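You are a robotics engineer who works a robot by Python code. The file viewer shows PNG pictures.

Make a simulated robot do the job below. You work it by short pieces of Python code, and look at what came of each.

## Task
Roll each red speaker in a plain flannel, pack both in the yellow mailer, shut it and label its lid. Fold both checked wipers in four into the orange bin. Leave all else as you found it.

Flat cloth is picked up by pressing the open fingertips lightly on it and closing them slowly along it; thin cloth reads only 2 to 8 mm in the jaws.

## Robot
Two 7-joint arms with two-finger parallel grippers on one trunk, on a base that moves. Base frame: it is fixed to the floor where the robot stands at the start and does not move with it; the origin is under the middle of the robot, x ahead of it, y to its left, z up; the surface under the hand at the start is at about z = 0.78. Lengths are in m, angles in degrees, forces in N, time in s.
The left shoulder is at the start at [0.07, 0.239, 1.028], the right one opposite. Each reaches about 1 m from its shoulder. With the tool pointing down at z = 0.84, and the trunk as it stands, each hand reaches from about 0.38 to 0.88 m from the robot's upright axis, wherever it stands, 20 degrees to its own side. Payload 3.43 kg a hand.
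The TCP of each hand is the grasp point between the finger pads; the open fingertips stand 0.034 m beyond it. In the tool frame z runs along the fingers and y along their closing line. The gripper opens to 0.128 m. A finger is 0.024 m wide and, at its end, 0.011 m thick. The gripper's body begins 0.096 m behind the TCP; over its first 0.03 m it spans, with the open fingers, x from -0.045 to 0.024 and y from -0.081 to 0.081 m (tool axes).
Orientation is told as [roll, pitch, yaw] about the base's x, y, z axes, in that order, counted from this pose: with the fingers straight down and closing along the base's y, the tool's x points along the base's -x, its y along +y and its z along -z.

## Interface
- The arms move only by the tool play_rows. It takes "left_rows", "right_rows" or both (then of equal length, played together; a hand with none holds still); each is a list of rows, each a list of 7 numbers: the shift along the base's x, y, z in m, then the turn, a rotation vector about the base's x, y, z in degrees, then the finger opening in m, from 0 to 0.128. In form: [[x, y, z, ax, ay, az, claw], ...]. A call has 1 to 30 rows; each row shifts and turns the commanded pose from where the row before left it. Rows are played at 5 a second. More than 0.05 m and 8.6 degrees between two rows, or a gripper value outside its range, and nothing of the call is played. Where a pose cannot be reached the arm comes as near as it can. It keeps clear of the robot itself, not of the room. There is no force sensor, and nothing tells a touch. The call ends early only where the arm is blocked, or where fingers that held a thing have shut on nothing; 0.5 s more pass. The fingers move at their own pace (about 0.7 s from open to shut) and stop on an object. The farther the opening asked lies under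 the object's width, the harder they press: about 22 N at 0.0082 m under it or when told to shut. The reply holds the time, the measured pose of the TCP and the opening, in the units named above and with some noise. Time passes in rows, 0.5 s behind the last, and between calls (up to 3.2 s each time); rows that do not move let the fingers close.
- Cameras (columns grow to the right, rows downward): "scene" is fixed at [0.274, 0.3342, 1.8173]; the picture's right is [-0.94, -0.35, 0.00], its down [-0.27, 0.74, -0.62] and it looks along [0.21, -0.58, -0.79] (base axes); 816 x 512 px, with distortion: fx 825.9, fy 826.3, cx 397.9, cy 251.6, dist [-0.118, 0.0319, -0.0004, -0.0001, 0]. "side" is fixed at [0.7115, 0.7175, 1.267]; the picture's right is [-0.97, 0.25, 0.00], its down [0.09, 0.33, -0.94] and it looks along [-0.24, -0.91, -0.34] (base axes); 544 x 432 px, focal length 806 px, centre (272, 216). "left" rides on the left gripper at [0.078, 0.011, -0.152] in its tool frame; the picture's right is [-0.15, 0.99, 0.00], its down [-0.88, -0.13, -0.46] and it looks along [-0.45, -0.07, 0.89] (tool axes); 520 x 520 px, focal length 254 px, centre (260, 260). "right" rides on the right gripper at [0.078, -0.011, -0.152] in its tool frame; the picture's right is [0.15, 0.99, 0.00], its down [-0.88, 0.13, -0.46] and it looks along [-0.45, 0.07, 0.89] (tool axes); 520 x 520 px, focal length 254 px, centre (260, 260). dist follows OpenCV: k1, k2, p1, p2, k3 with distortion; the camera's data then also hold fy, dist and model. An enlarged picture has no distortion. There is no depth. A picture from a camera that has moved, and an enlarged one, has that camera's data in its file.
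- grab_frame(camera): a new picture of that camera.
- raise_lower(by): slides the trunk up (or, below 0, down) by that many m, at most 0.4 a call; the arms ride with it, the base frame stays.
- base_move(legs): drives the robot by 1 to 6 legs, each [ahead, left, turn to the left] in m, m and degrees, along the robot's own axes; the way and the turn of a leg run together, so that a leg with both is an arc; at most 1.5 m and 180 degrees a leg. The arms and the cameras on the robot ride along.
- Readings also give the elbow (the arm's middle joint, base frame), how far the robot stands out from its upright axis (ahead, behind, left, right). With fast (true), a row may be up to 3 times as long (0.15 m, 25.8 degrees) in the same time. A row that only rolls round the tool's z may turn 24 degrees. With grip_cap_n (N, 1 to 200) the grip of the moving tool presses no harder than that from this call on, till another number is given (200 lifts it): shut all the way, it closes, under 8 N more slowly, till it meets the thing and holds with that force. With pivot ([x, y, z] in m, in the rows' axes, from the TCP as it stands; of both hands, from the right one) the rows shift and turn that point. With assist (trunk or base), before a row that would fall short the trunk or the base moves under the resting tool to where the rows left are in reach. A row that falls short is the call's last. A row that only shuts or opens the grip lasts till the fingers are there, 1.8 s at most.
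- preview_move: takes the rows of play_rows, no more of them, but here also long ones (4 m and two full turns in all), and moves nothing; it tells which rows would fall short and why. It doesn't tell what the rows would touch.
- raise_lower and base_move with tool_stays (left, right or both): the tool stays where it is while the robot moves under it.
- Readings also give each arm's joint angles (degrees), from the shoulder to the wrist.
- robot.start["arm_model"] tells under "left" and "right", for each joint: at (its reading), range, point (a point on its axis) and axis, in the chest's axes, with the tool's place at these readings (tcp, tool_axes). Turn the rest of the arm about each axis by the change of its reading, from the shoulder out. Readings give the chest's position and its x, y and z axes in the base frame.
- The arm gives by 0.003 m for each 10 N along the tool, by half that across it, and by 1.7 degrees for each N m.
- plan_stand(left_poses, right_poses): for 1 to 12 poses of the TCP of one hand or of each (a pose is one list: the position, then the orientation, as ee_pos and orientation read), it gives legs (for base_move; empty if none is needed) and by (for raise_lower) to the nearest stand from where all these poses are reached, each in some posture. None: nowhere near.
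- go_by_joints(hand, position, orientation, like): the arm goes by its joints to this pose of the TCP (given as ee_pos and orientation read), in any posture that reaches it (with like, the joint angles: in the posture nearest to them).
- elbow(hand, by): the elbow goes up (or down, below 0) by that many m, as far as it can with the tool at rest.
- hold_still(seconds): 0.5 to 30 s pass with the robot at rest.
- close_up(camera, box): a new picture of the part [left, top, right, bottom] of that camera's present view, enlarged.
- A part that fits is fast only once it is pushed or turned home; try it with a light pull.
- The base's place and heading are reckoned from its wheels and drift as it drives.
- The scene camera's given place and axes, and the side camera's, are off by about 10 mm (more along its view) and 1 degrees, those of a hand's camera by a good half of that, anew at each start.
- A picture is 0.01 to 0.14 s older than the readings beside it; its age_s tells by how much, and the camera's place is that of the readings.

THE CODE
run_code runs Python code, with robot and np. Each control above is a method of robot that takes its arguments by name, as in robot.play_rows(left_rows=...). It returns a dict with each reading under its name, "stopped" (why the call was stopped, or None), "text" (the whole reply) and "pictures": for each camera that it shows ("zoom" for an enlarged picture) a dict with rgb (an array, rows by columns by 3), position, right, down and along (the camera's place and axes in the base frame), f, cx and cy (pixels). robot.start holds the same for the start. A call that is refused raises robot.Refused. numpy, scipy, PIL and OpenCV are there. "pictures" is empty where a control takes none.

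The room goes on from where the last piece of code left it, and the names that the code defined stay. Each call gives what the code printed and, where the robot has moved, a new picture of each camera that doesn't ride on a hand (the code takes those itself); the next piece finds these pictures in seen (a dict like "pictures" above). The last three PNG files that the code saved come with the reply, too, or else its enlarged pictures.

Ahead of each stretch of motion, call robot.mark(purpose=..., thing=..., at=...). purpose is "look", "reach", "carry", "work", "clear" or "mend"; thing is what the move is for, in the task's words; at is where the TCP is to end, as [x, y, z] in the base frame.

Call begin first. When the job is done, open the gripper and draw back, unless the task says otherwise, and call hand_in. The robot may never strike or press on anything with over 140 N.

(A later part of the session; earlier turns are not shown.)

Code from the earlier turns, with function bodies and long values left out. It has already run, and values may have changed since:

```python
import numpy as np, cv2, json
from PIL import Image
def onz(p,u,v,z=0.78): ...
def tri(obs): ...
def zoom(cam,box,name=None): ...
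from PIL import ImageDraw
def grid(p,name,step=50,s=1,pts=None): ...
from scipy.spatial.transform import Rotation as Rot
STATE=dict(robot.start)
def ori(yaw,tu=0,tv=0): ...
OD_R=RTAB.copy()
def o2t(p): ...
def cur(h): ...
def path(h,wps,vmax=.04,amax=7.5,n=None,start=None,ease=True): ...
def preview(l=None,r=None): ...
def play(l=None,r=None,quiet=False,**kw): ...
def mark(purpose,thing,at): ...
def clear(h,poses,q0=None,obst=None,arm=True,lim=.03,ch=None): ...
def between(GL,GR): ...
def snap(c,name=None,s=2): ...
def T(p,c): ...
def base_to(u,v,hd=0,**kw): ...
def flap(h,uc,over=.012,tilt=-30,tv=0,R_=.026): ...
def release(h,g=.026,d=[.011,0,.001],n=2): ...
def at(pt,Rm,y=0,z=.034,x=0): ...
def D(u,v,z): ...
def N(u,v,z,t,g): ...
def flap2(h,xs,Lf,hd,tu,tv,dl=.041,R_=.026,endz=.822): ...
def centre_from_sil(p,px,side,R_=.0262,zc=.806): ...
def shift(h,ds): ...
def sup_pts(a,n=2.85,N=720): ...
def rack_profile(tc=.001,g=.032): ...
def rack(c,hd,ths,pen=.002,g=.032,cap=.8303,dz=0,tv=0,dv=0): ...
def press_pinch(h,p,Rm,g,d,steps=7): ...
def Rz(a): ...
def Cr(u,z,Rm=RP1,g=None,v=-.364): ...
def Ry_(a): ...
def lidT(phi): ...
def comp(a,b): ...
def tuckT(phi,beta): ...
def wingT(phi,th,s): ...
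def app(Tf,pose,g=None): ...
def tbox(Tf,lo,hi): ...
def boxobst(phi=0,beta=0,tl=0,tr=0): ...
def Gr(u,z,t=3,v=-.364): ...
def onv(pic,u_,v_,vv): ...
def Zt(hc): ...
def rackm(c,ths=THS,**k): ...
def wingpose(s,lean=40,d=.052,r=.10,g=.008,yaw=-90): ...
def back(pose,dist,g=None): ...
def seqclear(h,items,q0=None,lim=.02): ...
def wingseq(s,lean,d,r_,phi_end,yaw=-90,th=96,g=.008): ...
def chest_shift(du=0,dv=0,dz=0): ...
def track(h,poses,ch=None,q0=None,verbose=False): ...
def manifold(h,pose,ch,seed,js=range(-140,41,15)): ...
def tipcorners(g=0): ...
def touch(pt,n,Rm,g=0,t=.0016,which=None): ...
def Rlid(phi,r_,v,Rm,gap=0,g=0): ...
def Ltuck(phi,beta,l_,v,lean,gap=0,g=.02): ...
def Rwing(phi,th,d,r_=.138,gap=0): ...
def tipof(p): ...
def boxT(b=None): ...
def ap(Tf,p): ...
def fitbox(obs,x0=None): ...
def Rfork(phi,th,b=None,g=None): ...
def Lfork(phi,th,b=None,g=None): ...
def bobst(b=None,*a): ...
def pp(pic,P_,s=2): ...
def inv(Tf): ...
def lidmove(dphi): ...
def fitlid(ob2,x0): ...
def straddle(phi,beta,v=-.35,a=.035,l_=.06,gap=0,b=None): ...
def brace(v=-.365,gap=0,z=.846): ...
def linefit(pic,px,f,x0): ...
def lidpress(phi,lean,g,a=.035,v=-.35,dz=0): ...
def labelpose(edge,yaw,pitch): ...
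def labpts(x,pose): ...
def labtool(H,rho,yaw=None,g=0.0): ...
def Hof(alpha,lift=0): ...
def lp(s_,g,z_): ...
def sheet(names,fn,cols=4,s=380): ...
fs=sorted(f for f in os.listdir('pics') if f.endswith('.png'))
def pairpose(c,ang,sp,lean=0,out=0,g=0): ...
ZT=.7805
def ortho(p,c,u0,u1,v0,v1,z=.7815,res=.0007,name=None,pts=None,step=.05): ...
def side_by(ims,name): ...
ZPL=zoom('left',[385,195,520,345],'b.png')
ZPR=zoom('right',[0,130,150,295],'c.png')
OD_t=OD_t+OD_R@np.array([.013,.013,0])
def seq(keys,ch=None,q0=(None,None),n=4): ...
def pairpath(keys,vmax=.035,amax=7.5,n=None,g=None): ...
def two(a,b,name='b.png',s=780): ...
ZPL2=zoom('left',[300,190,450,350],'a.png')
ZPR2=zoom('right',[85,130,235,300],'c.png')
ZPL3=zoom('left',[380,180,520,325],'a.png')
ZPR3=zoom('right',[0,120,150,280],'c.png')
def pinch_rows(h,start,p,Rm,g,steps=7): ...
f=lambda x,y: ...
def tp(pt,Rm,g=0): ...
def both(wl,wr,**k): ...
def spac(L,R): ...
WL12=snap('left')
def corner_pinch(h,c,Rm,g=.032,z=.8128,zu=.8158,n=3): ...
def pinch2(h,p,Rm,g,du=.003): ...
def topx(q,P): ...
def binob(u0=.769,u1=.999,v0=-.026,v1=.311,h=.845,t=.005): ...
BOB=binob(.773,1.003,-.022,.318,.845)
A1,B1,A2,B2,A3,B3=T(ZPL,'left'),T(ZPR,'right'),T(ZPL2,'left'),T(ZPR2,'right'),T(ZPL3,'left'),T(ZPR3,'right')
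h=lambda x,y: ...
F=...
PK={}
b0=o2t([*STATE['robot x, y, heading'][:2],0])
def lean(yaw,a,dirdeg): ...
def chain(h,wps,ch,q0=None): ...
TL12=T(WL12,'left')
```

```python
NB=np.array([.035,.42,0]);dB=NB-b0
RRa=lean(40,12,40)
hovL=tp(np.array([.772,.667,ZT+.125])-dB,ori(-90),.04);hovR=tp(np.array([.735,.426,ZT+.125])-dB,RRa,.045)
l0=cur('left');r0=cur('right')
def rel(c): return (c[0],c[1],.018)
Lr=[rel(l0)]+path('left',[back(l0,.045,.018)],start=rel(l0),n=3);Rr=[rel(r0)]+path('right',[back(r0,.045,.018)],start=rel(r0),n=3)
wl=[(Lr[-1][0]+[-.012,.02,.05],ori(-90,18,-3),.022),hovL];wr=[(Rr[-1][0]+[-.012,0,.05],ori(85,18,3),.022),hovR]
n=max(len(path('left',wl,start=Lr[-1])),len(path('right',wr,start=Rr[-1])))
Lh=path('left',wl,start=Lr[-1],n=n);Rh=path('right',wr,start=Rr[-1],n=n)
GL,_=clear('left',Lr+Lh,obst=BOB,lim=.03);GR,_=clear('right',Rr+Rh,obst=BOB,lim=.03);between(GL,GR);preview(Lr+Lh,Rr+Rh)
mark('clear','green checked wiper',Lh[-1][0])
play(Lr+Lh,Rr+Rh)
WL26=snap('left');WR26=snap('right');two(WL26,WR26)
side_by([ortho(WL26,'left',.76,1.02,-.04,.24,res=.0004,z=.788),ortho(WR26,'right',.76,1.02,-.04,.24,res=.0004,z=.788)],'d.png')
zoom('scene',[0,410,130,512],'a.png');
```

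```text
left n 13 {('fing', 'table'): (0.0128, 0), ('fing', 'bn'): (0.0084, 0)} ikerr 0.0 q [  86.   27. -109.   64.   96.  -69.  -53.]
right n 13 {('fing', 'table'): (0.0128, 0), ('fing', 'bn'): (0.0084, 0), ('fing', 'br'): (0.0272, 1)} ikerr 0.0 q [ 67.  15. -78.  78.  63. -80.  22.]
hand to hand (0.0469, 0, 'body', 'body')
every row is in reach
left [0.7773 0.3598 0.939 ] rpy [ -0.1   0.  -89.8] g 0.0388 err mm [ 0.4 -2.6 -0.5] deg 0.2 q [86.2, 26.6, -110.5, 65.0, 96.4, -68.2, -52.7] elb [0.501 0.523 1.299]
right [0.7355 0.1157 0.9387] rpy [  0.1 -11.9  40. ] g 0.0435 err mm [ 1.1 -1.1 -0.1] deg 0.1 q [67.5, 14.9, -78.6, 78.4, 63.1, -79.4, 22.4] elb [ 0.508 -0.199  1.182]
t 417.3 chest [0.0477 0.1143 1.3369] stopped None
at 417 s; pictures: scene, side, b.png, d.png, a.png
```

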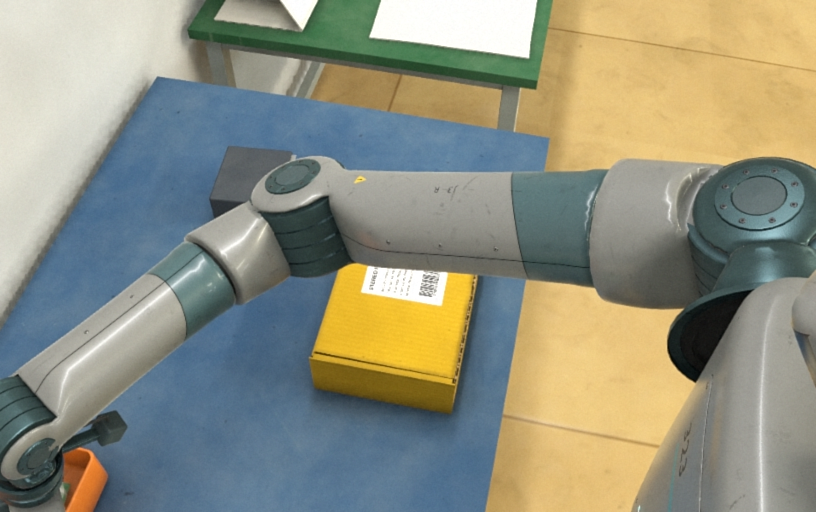

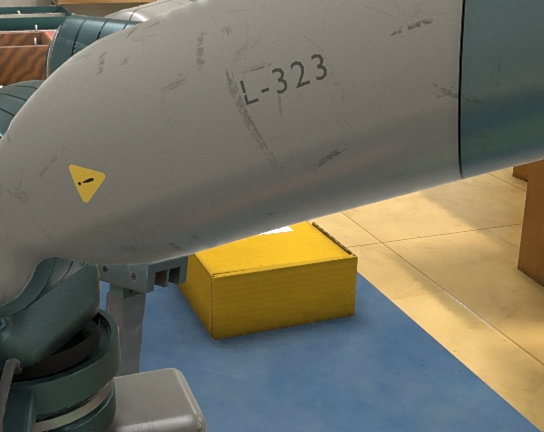

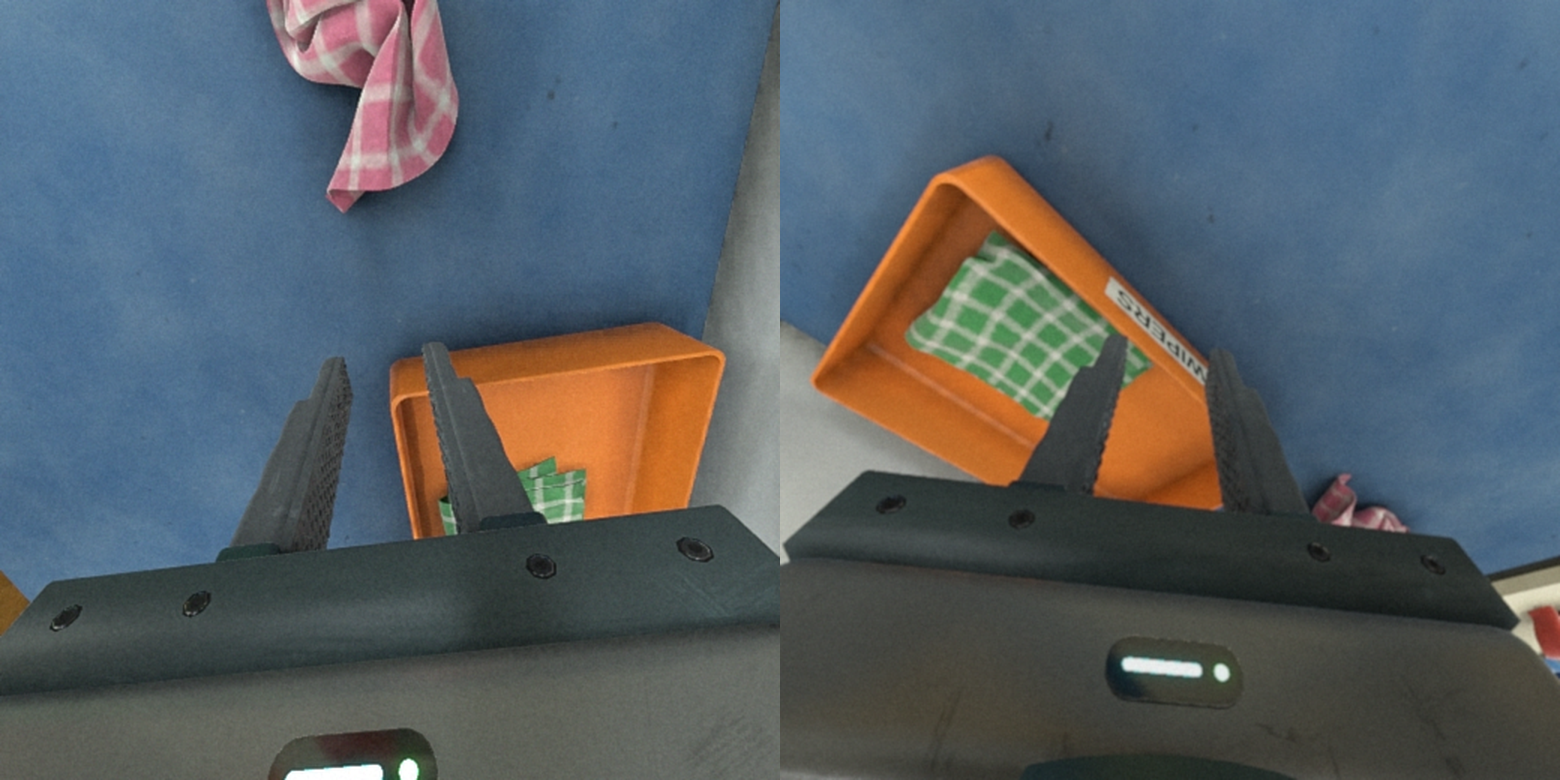

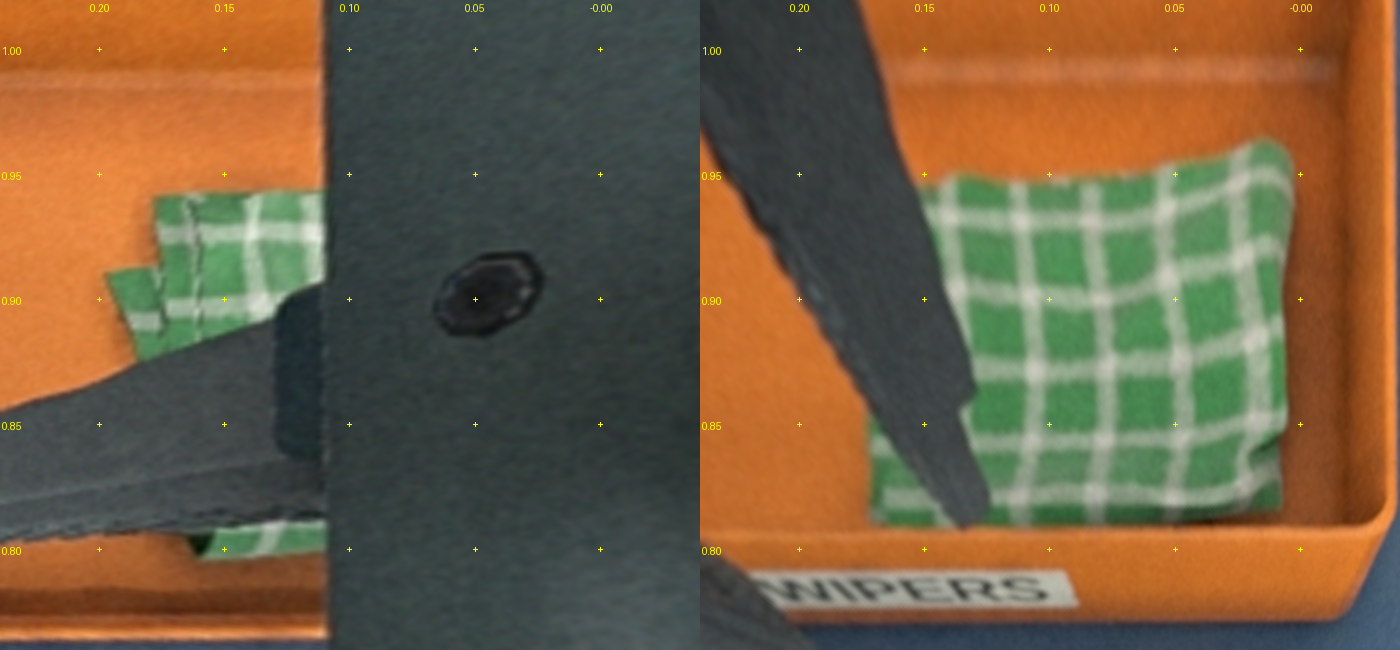

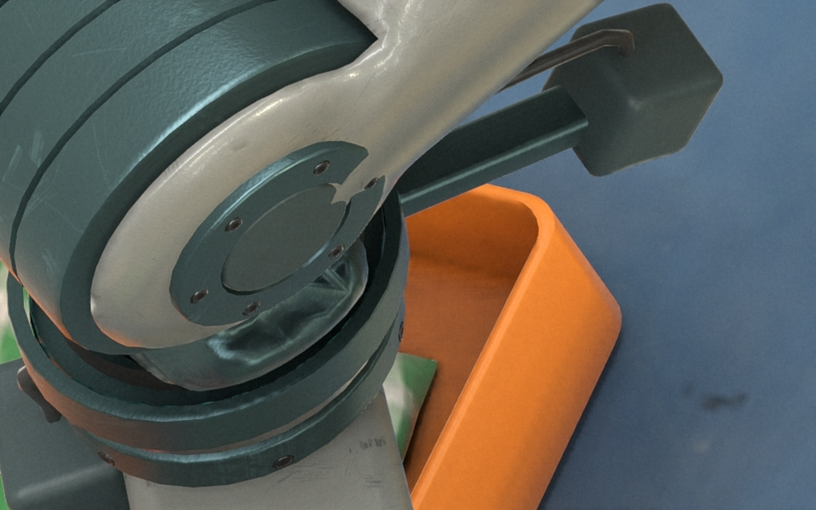

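```python
ZPA=zoom('left',[170,0,330,160],'c.png');ZPA['od']=(OD_R.copy(),OD_t.copy())
im=Image.open('pics/273_right.png');print(im.info)
```

```text
{}
at 417 s; pictures: c.png
```

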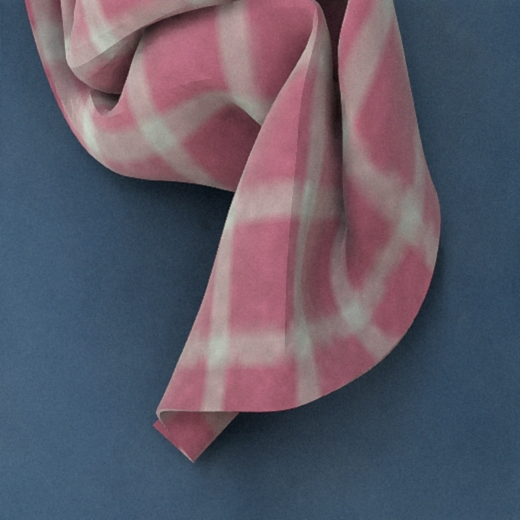

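```python
Pc=np.array([.7115,.7175,1.267])
for k,v in list(globals().items()):
    if isinstance(v,dict) and 'rgb' in v and 'along' in v:
        d=Pc-np.array(v['position']);z_=d@np.array(v['along'])
        if z_>.05:
            x=v['cx']+v['f']*(d@np.array(v['right']))/z_;y=v['cy']+v['f']*(d@np.array(v['down']))/z_
            if -100<x<v['rgb'].shape[1]+100 and -100<y<v['rgb'].shape[0]+100: print(k,round(x),round(y),round(z_,2))
sel=[f for f in fs if 'right' in f and 186<=int(f[:3])<=392][::2]
im=Image.new('RGB',(8*195,((len(sel)+7)//8)*195))
for i,f in enumerate(sel):
    a=Image.open('pics/'+f).convert('RGB');a.thumbnail((195,195));ImageDraw.Draw(a).text((5,5),f,fill=(255,255,0));im.paste(a,((i%8)*195,(i//8)*195))
im.save('a.png')
```

```text
pR_ 125 402 1.09
TR_ 124 429 1.1
pR0 130 396 1.12
PICLAB3 236 439 1.29
TRb 39 618 0.2
at 417 s; pictures: a.png
```

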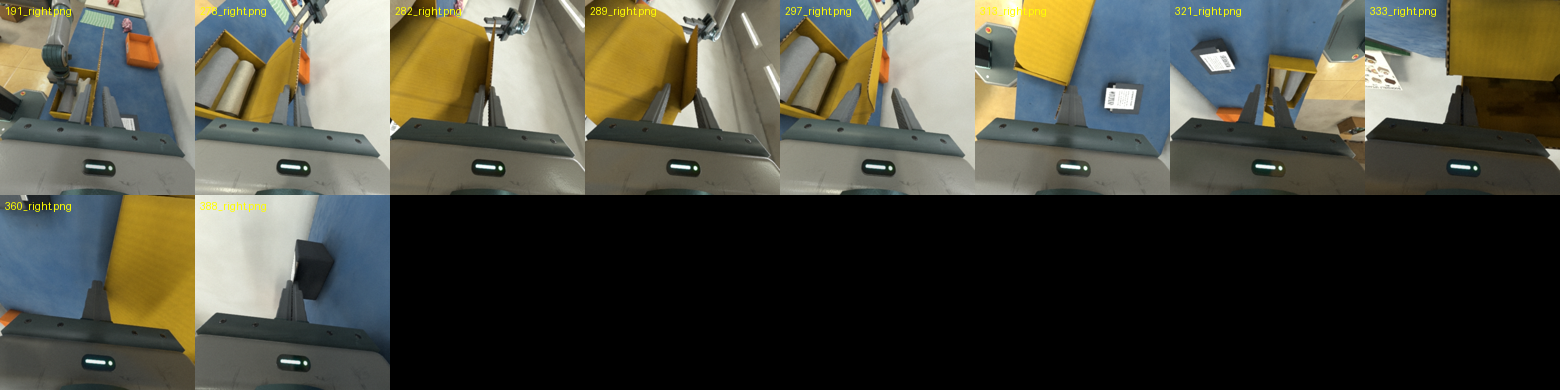

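```python
side_by([Image.open('pics/'+f).convert('RGB').crop((200,0,520,320)).resize((520,520),Image.LANCZOS) for f in('278_right.png','289_right.png','297_right.png')],'a.png')
```

```text
at 417 s; pictures: a.png
```

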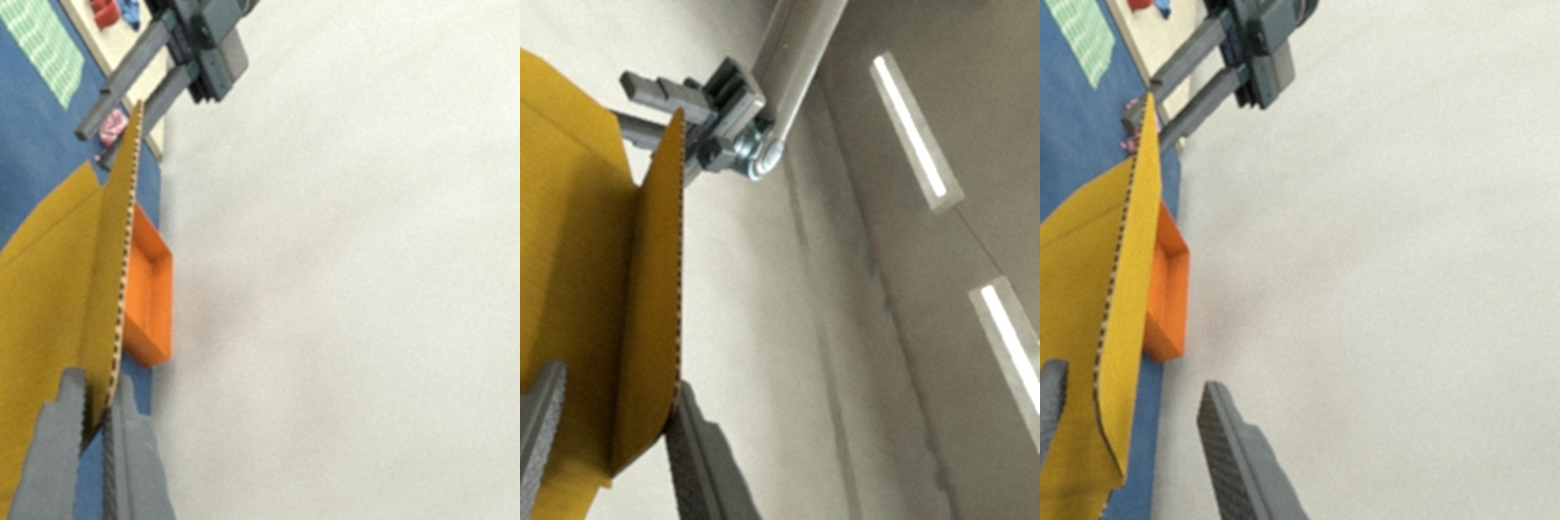

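```python
mark('reach','pink checked wiper',[.772,.667,ZT+.159])
base_to(NB[0],NB[1])
PL0=snap('left');PR0=snap('right');two(PL0,PR0)
ZPL4=zoom('left',[190,140,350,300]);ZPR4=zoom('right',[170,170,330,330]);two(ZPL4,ZPR4,'c.png',780)
```

```text
left [0.7734 0.6552 0.9401] rpy [  0.    0.1 -90.3] g 0.0388 err mm [0. 0. 0.] deg 0.0 q [86.2, 26.7, -110.5, 65.2, 96.3, -68.3, -52.5] elb [0.499 0.824 1.3  ]
right [0.7298 0.4112 0.9386] rpy [  0.2 -12.   39.4] g 0.0435 err mm [0. 0. 0.] deg 0.0 q [67.5, 14.9, -78.6, 78.4, 63.1, -79.4, 22.4] elb [0.498 0.1   1.182]
t 419.5 chest [0.0418 0.4163 1.337 ] stopped None
base [0.0368 0.4215 0.    ] [-0.0143, 0.4263, 7.4]
at 420 s; pictures: scene, side, b.png, c.png
```

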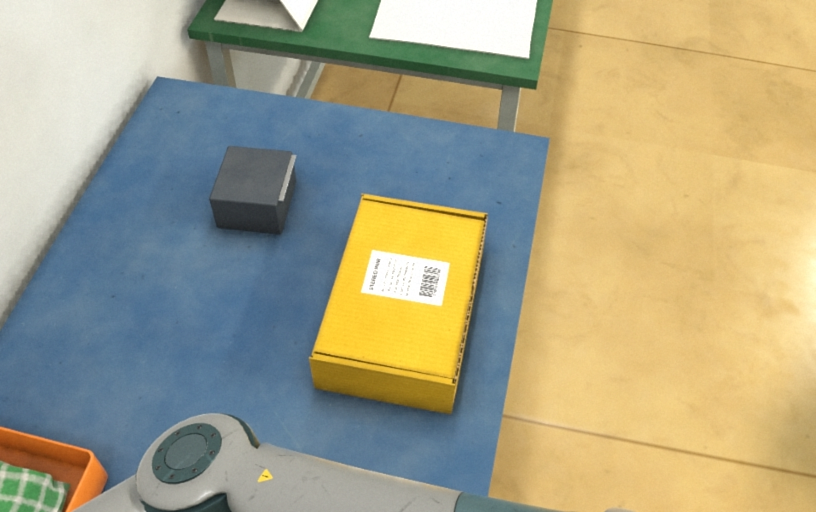

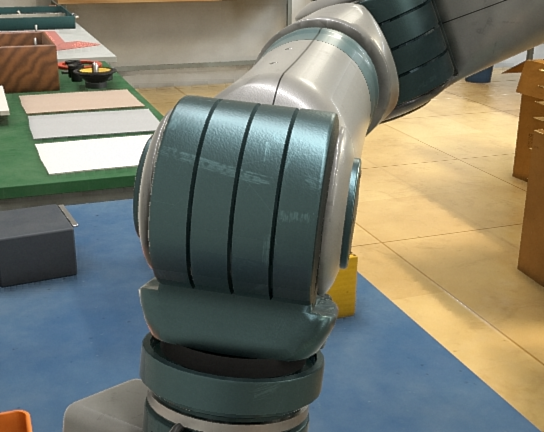

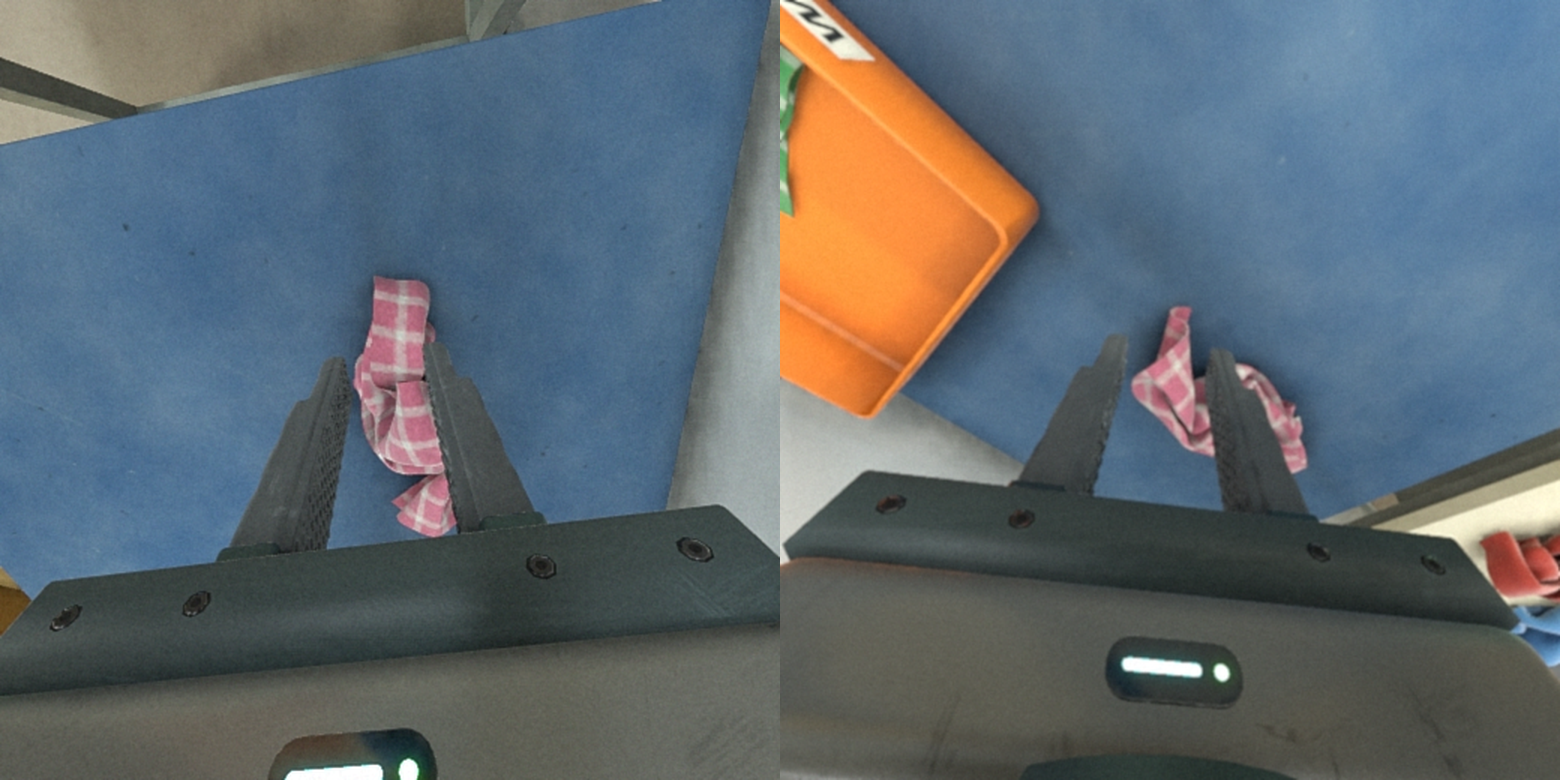

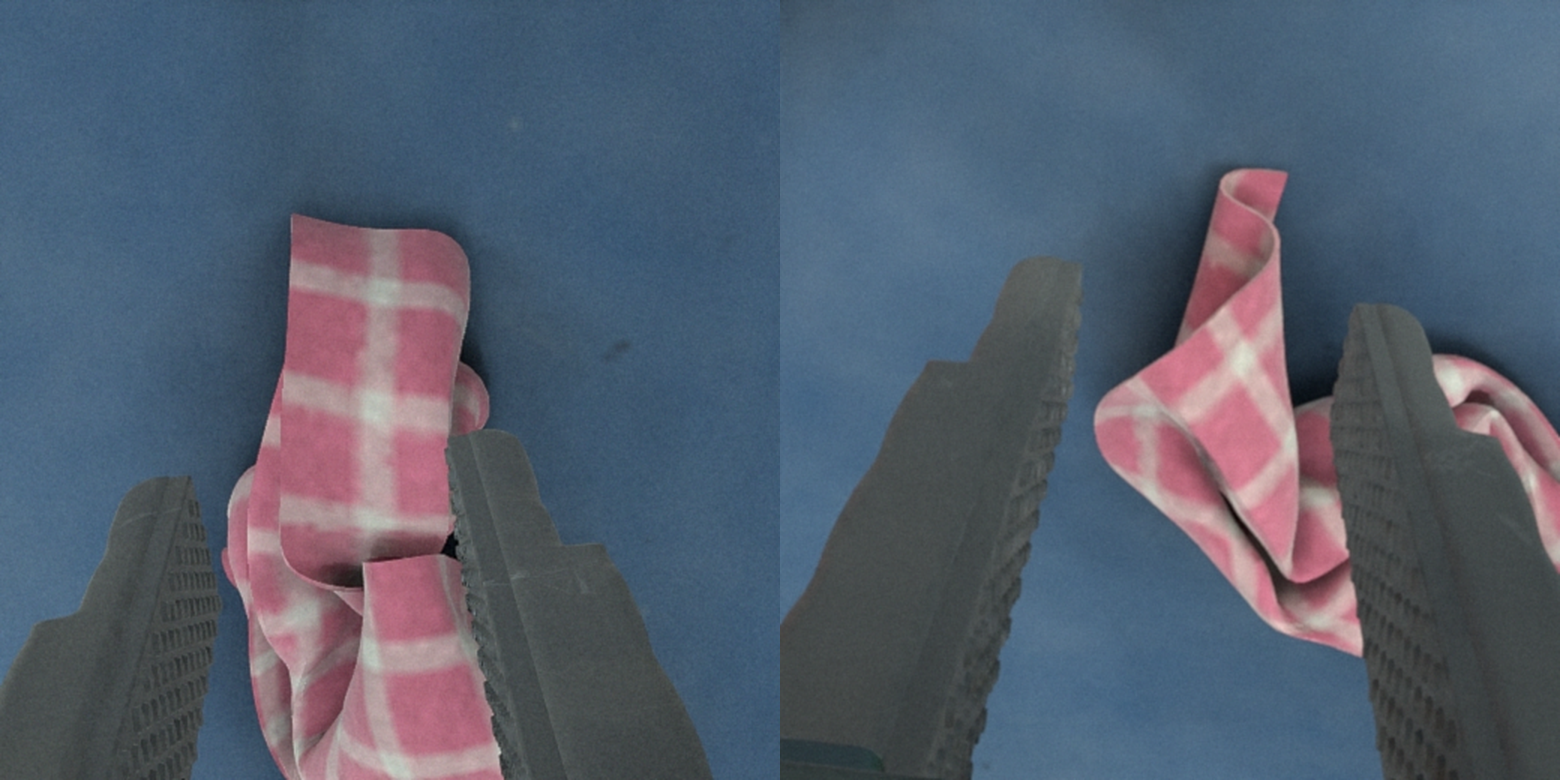

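```python
TL4=T(ZPL4,'left');TR4=T(ZPR4,'right')
B_=onz(TL4,293/1.5,213/1.5,.782);A_=onz(TR4,508/1.5,172/1.5,.782);print('B',B_,'A',A_)
print('Btop stripe',onz(TL4,385/1.5,229/1.5,.786),onz(TL4,455/1.5,238/1.5,.79),'cross1',onz(TL4,383/1.5,293/1.5,.803))
print('curl',onz(TR4,441/1.5,180/1.5,.79),'curl2',onz(TR4,498/1.5,240/1.5,.804),'strip',onz(TR4,400/1.5,340/1.5,.786))
side_by([ortho(ZPL4,'left',.73,.85,.60,.72,res=.0002,z=.783,step=.02),ortho(ZPR4,'right',.71,.83,.39,.51,res=.0002,z=.783,step=.02)],'d.png')
```

```text
B [0.7665 0.6834 0.782 ] A [0.7442 0.4498 0.782 ]
Btop stripe [0.7876 0.677  0.786 ] [0.8035 0.6731 0.79  ] cross1 [0.785  0.6661 0.803 ]
curl [0.7557 0.437  0.79  ] curl2 [0.751  0.4535 0.804 ] strip [0.7996 0.4676 0.786 ]
at 420 s; pictures: d.png
```

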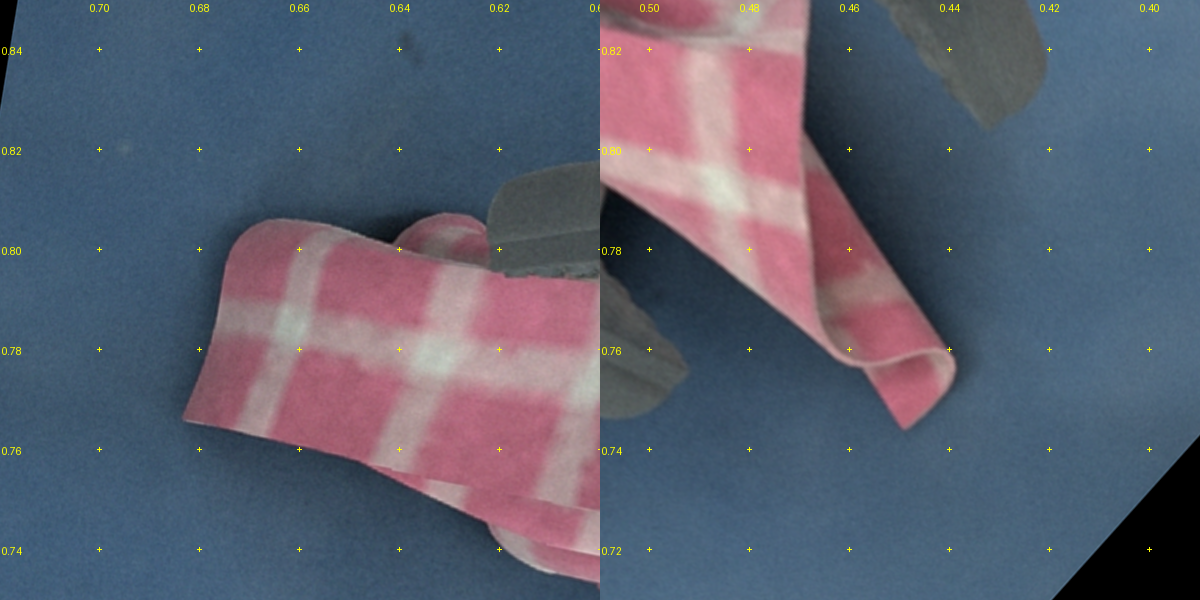

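```python
RRa=lean(34,8,34);RLb=ori(-103)
gA=tp([.7515,.445,ZT+.0022],RRa,.042);gB=tp([.7855,.6765,ZT+.0008],RLb,.056)
L,R=both([(gB[0]+[0,.002,.045],RLb,.056),gB],[(gA[0]+[-.006,-.004,.045],RRa,.042),gA],vmax=.03)
GL,_=clear('left',L,obst=BOB,lim=.05);GR,_=clear('right',R,obst=BOB,lim=.05);between(GL,GR);preview(L,R)
mark('reach','pink checked wiper',gB[0])
play(L,R)
a=zoom('left',[180,170,340,330]);b=zoom('right',[180,170,340,330]);two(a,b,'c.png',700)
```

```text
left n 6 {('fing', 'table'): (0.0013, 5)} ikerr 0.0 q [  73.   19. -109.   43.   97.  -62.  -78.]
right n 6 {('fing', 'table'): (0.001, 5)} ikerr 0.0 q [ 61.   2. -81.  51.  61. -70.  16.]
hand to hand (0.139, 5, 'body', 'body')
every row is in reach
left [0.7853 0.6785 0.8145] rpy [   0.    -0.1 -102.9] g 0.0559 err mm [-0.2  2.  -0.8] deg 0.1 q [73.6, 20.3, -108.8, 45.1, 96.1, -61.5, -77.2] elb [0.497 0.778 1.211]
right [0.7478 0.4432 0.8158] rpy [ 0.  -8.  34.1] g 0.0435 err mm [ 0.2  0.8 -0.6] deg 0.1 q [61.0, 2.9, -80.3, 52.7, 59.4, -70.8, 17.0] elb [0.484 0.191 1.134]
t 422.0 chest [0.042  0.4192 1.3373] stopped None
at 422 s; pictures: scene, side, c.png
```

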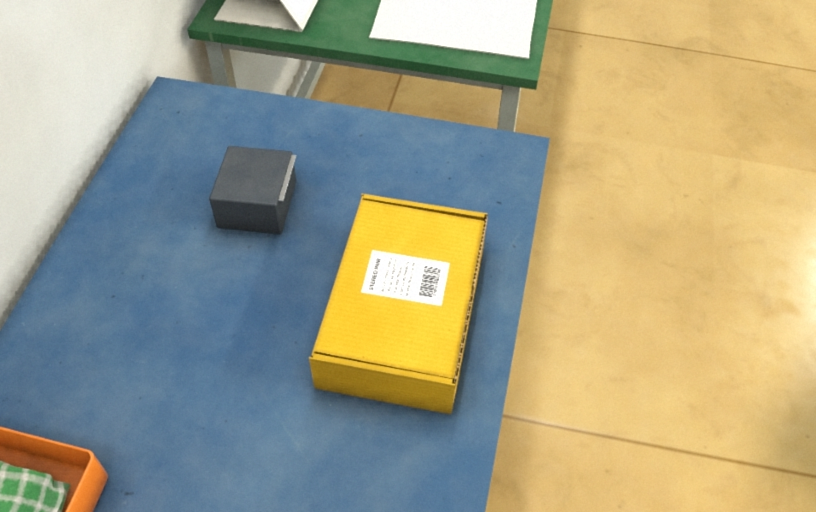

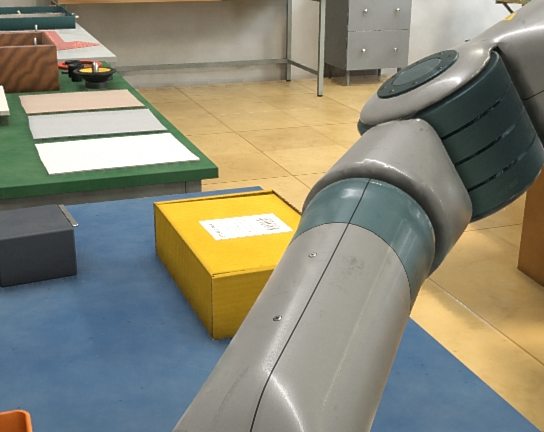

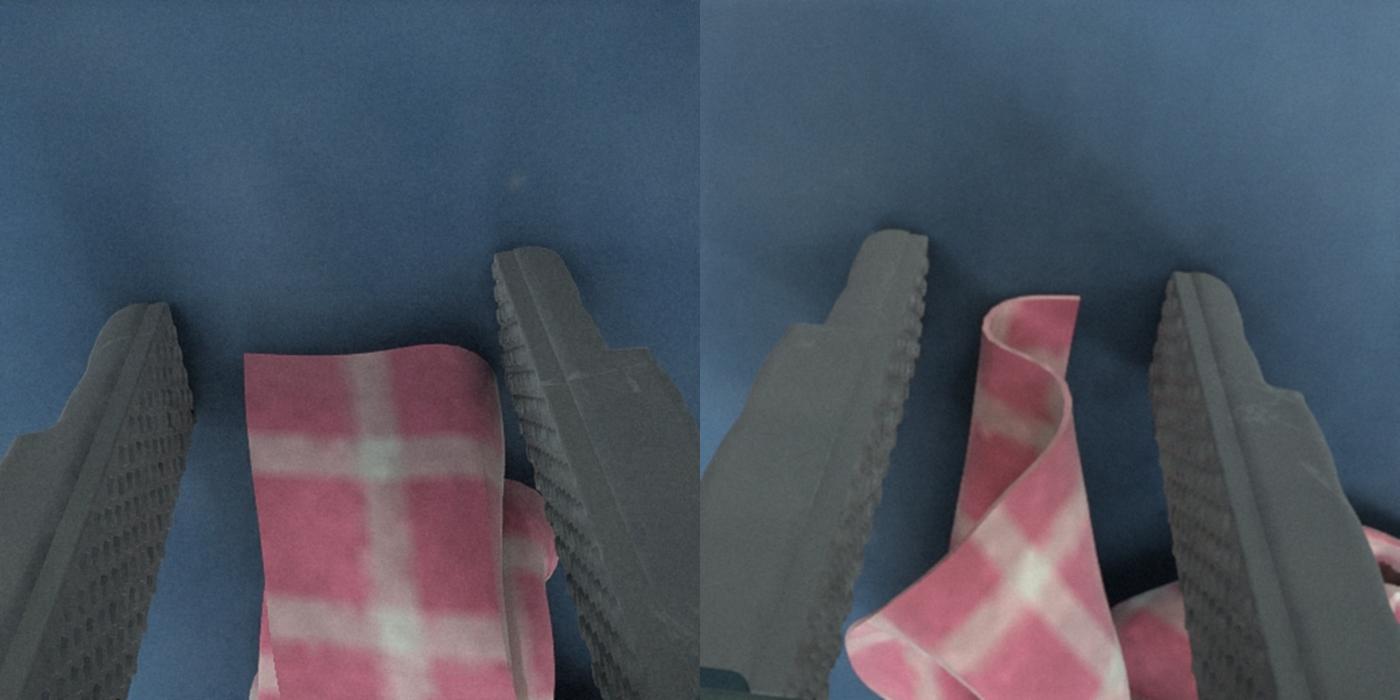

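```python
pB=gB[0]+[0,-.004,.0005];pA=gA[0]+[.001,.0005,.0005]
L=[(pB,RLb,g) for g in(.05,.036,.022,.01,0,0)];R=[(pA,RRa,g) for g in(.04,.03,.02,.01,0,0)]
mark('reach','pink checked wiper',pB)
play(L,R)
a=zoom('left',[180,170,340,330]);b=zoom('right',[180,170,340,330]);two(a,b,'c.png',700)
if min(STATE['left_grip_width'],STATE['right_grip_width'])>.0012:
    L,R=both([tp([.77,.665,ZT+.07],ori(-100,2)),tp([.68,.56,ZT+.27],ori(-90,10))],[tp([.74,.43,ZT+.07],lean(45,8,34)),tp([.68,.305,ZT+.27],ori(85,10))],vmax=.03)
    print(spac(L,R))
    mark('work','pink checked wiper',L[-1][0])
    play(L,R)
    PL1=snap('left');PR1=snap('right');two(PL1,PR1)
```

```text
left [0.7852 0.674  0.8154] rpy [   0.1   -0.3 -102.9] g 0.0099 err mm [-0.3  1.5 -0.4] deg 0.3 q [73.6, 20.1, -108.5, 45.4, 95.9, -61.6, -76.8] elb [0.497 0.777 1.211]
right [0.7491 0.4437 0.8169] rpy [ 0.  -7.7 34.1] g 0.002 err mm [0.6 0.9 0. ] deg 0.3 q [61.2, 2.5, -80.2, 51.9, 59.7, -71.1, 16.5] elb [0.485 0.194 1.136]
t 429.1 chest [0.042  0.4193 1.3373] stopped None
[0.231 0.234 0.237 0.24  0.243 0.245 0.248 0.249 0.251 0.252 0.254 0.254 0.255]
left [0.6744 0.5609 1.0844] rpy [ 10.   0. -90.] g 0.0099 err mm [0.3 0.9 0.4] deg 0.0 q [101.8, 31.1, -109.6, 103.0, 87.0, -71.3, -17.9] elb [0.481 0.854 1.405]
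right [0.6742 0.3049 1.0844] rpy [-10.   -0.8  85.3] g 0.002 err mm [ 0.2 -0.1  0.4] deg 0.2 q [81.6, 29.5, -80.8, 102.1, 74.0, -93.2, -14.2] elb [ 0.492 -0.003  1.286]
t 432.8 chest [0.0414 0.4182 1.3371] stopped None
at 433 s; pictures: scene, side, c.png, b.png
```

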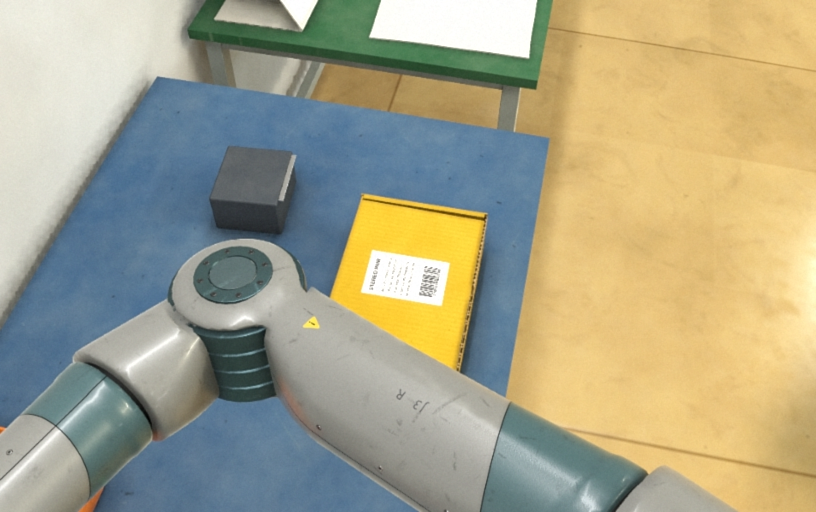

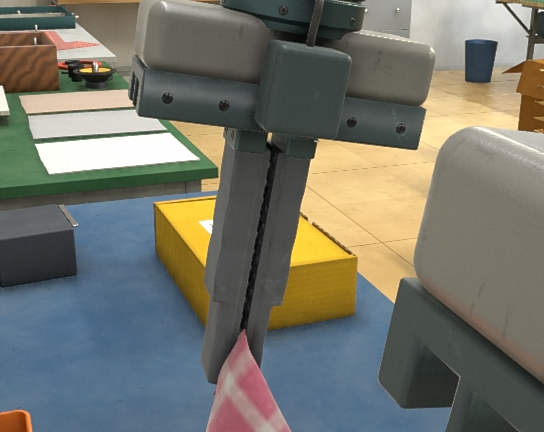

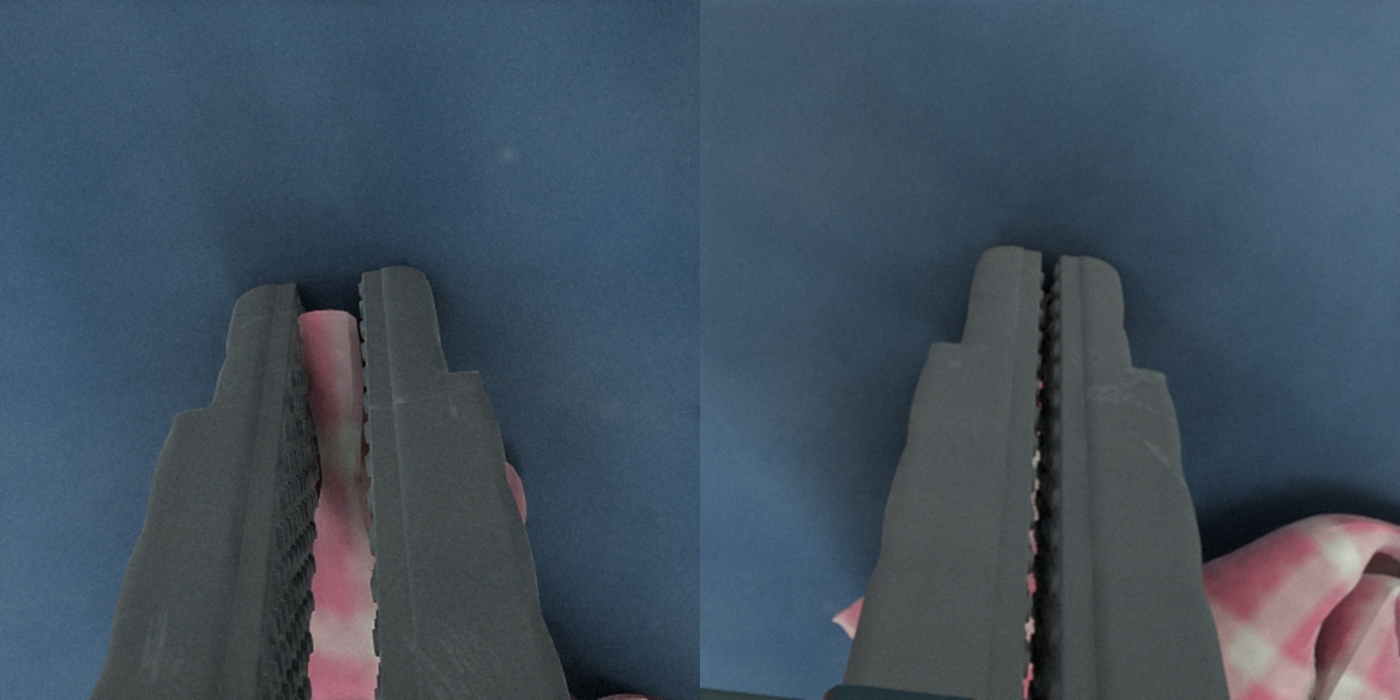

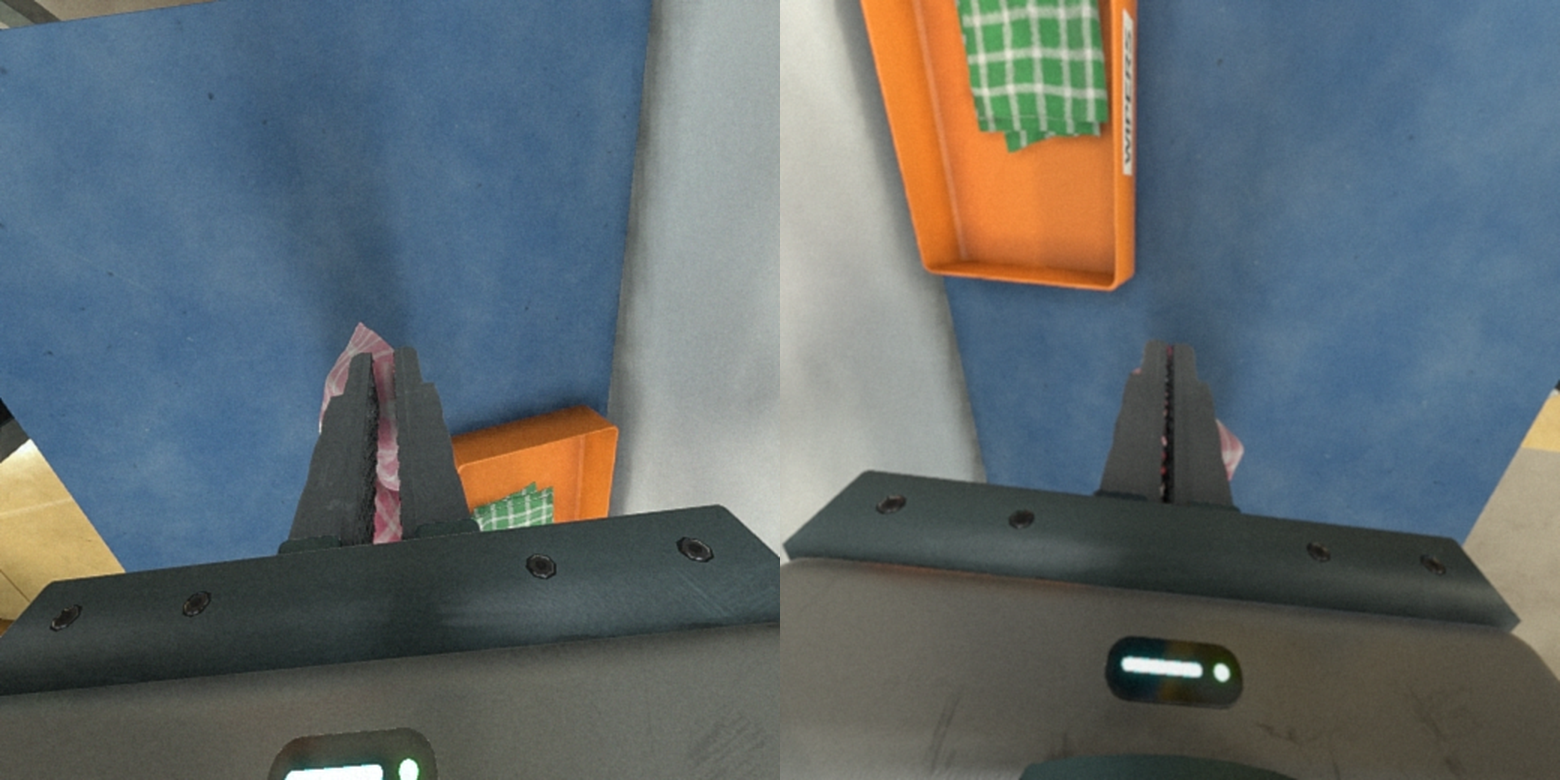

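```python
a=zoom('left',[170,195,350,375]);b=zoom('right',[190,200,350,360]);two(a,b,'c.png',760)
zoom('side',[160,300,330,432],'a.png');
```

```text
at 433 s; pictures: c.png, a.png
```

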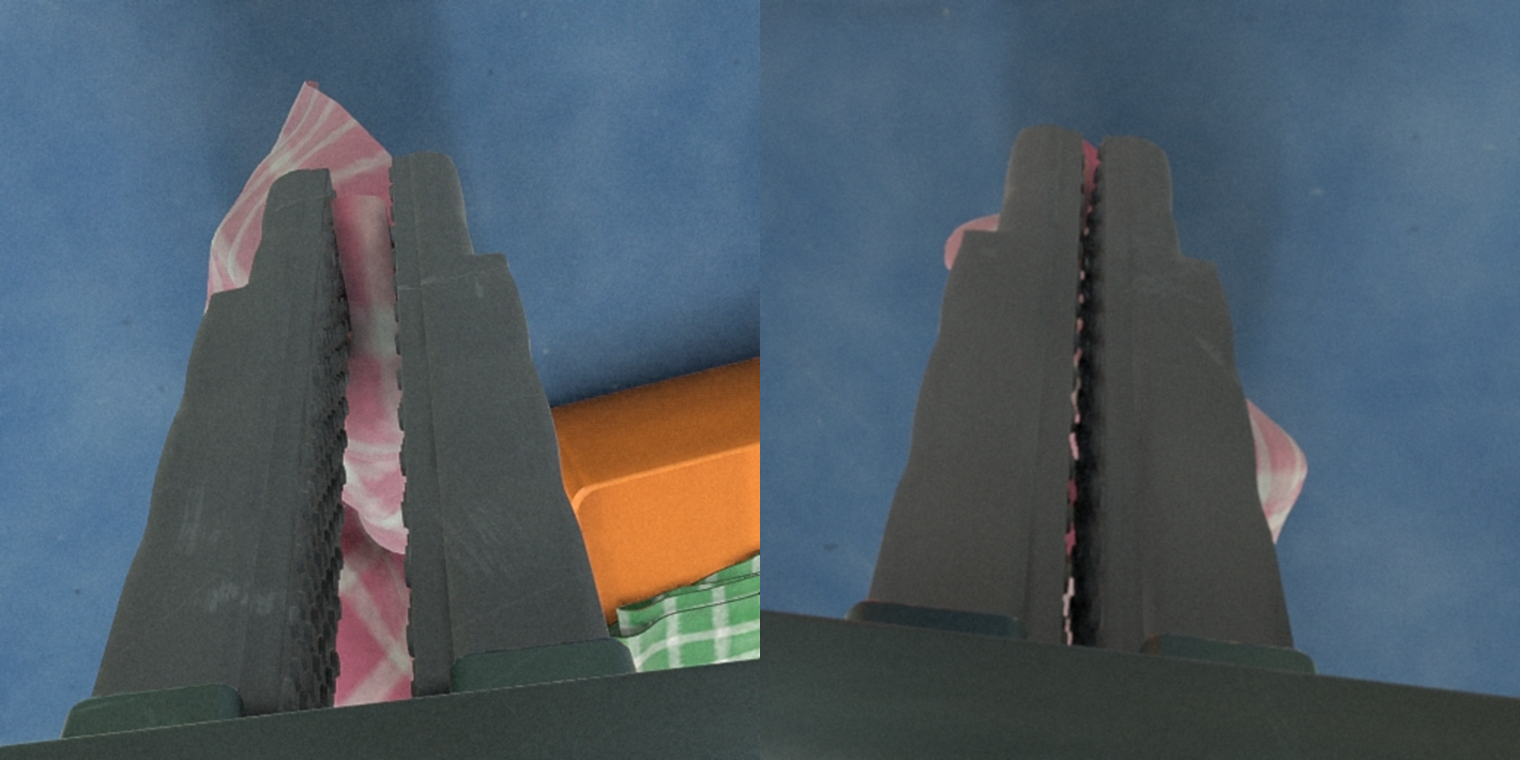

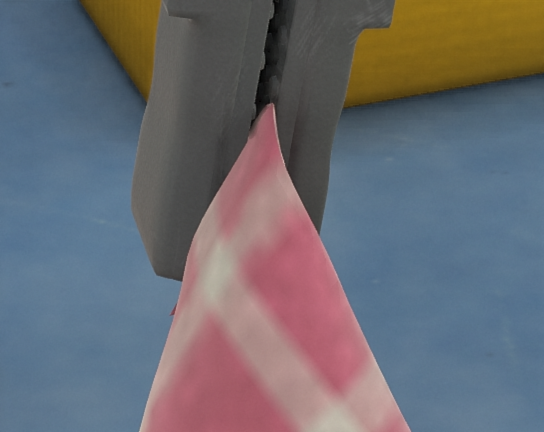

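```python
L,R=both([tp([.68,.568,ZT+.27],ori(-128,10))],[tp([.68,.296,ZT+.27],ori(50,10))],amax=7.5)
mark('work','pink checked wiper',L[-1][0])
play(L,R)
PL2=snap('left');PR2=snap('right');two(PL2,PR2)
```

```text
left [0.6741 0.5696 1.0834] rpy [   8.     6.  -127.5] g 0.0098 err mm [ 0.   1.6 -0.6] deg 0.2 q [102.0, 32.1, -110.3, 103.4, 87.0, -70.7, -56.6] elb [0.477 0.86  1.406]
right [0.6743 0.2952 1.0839] rpy [-7.6 -6.4 50.5] g 0.002 err mm [ 0.2 -0.8 -0.1] deg 0.1 q [78.7, 30.2, -76.8, 102.5, 72.3, -95.8, 19.2] elb [ 0.486 -0.008  1.27 ]
t 435.7 chest [0.0414 0.4183 1.3377] stopped None
at 436 s; pictures: scene, side, b.png
```

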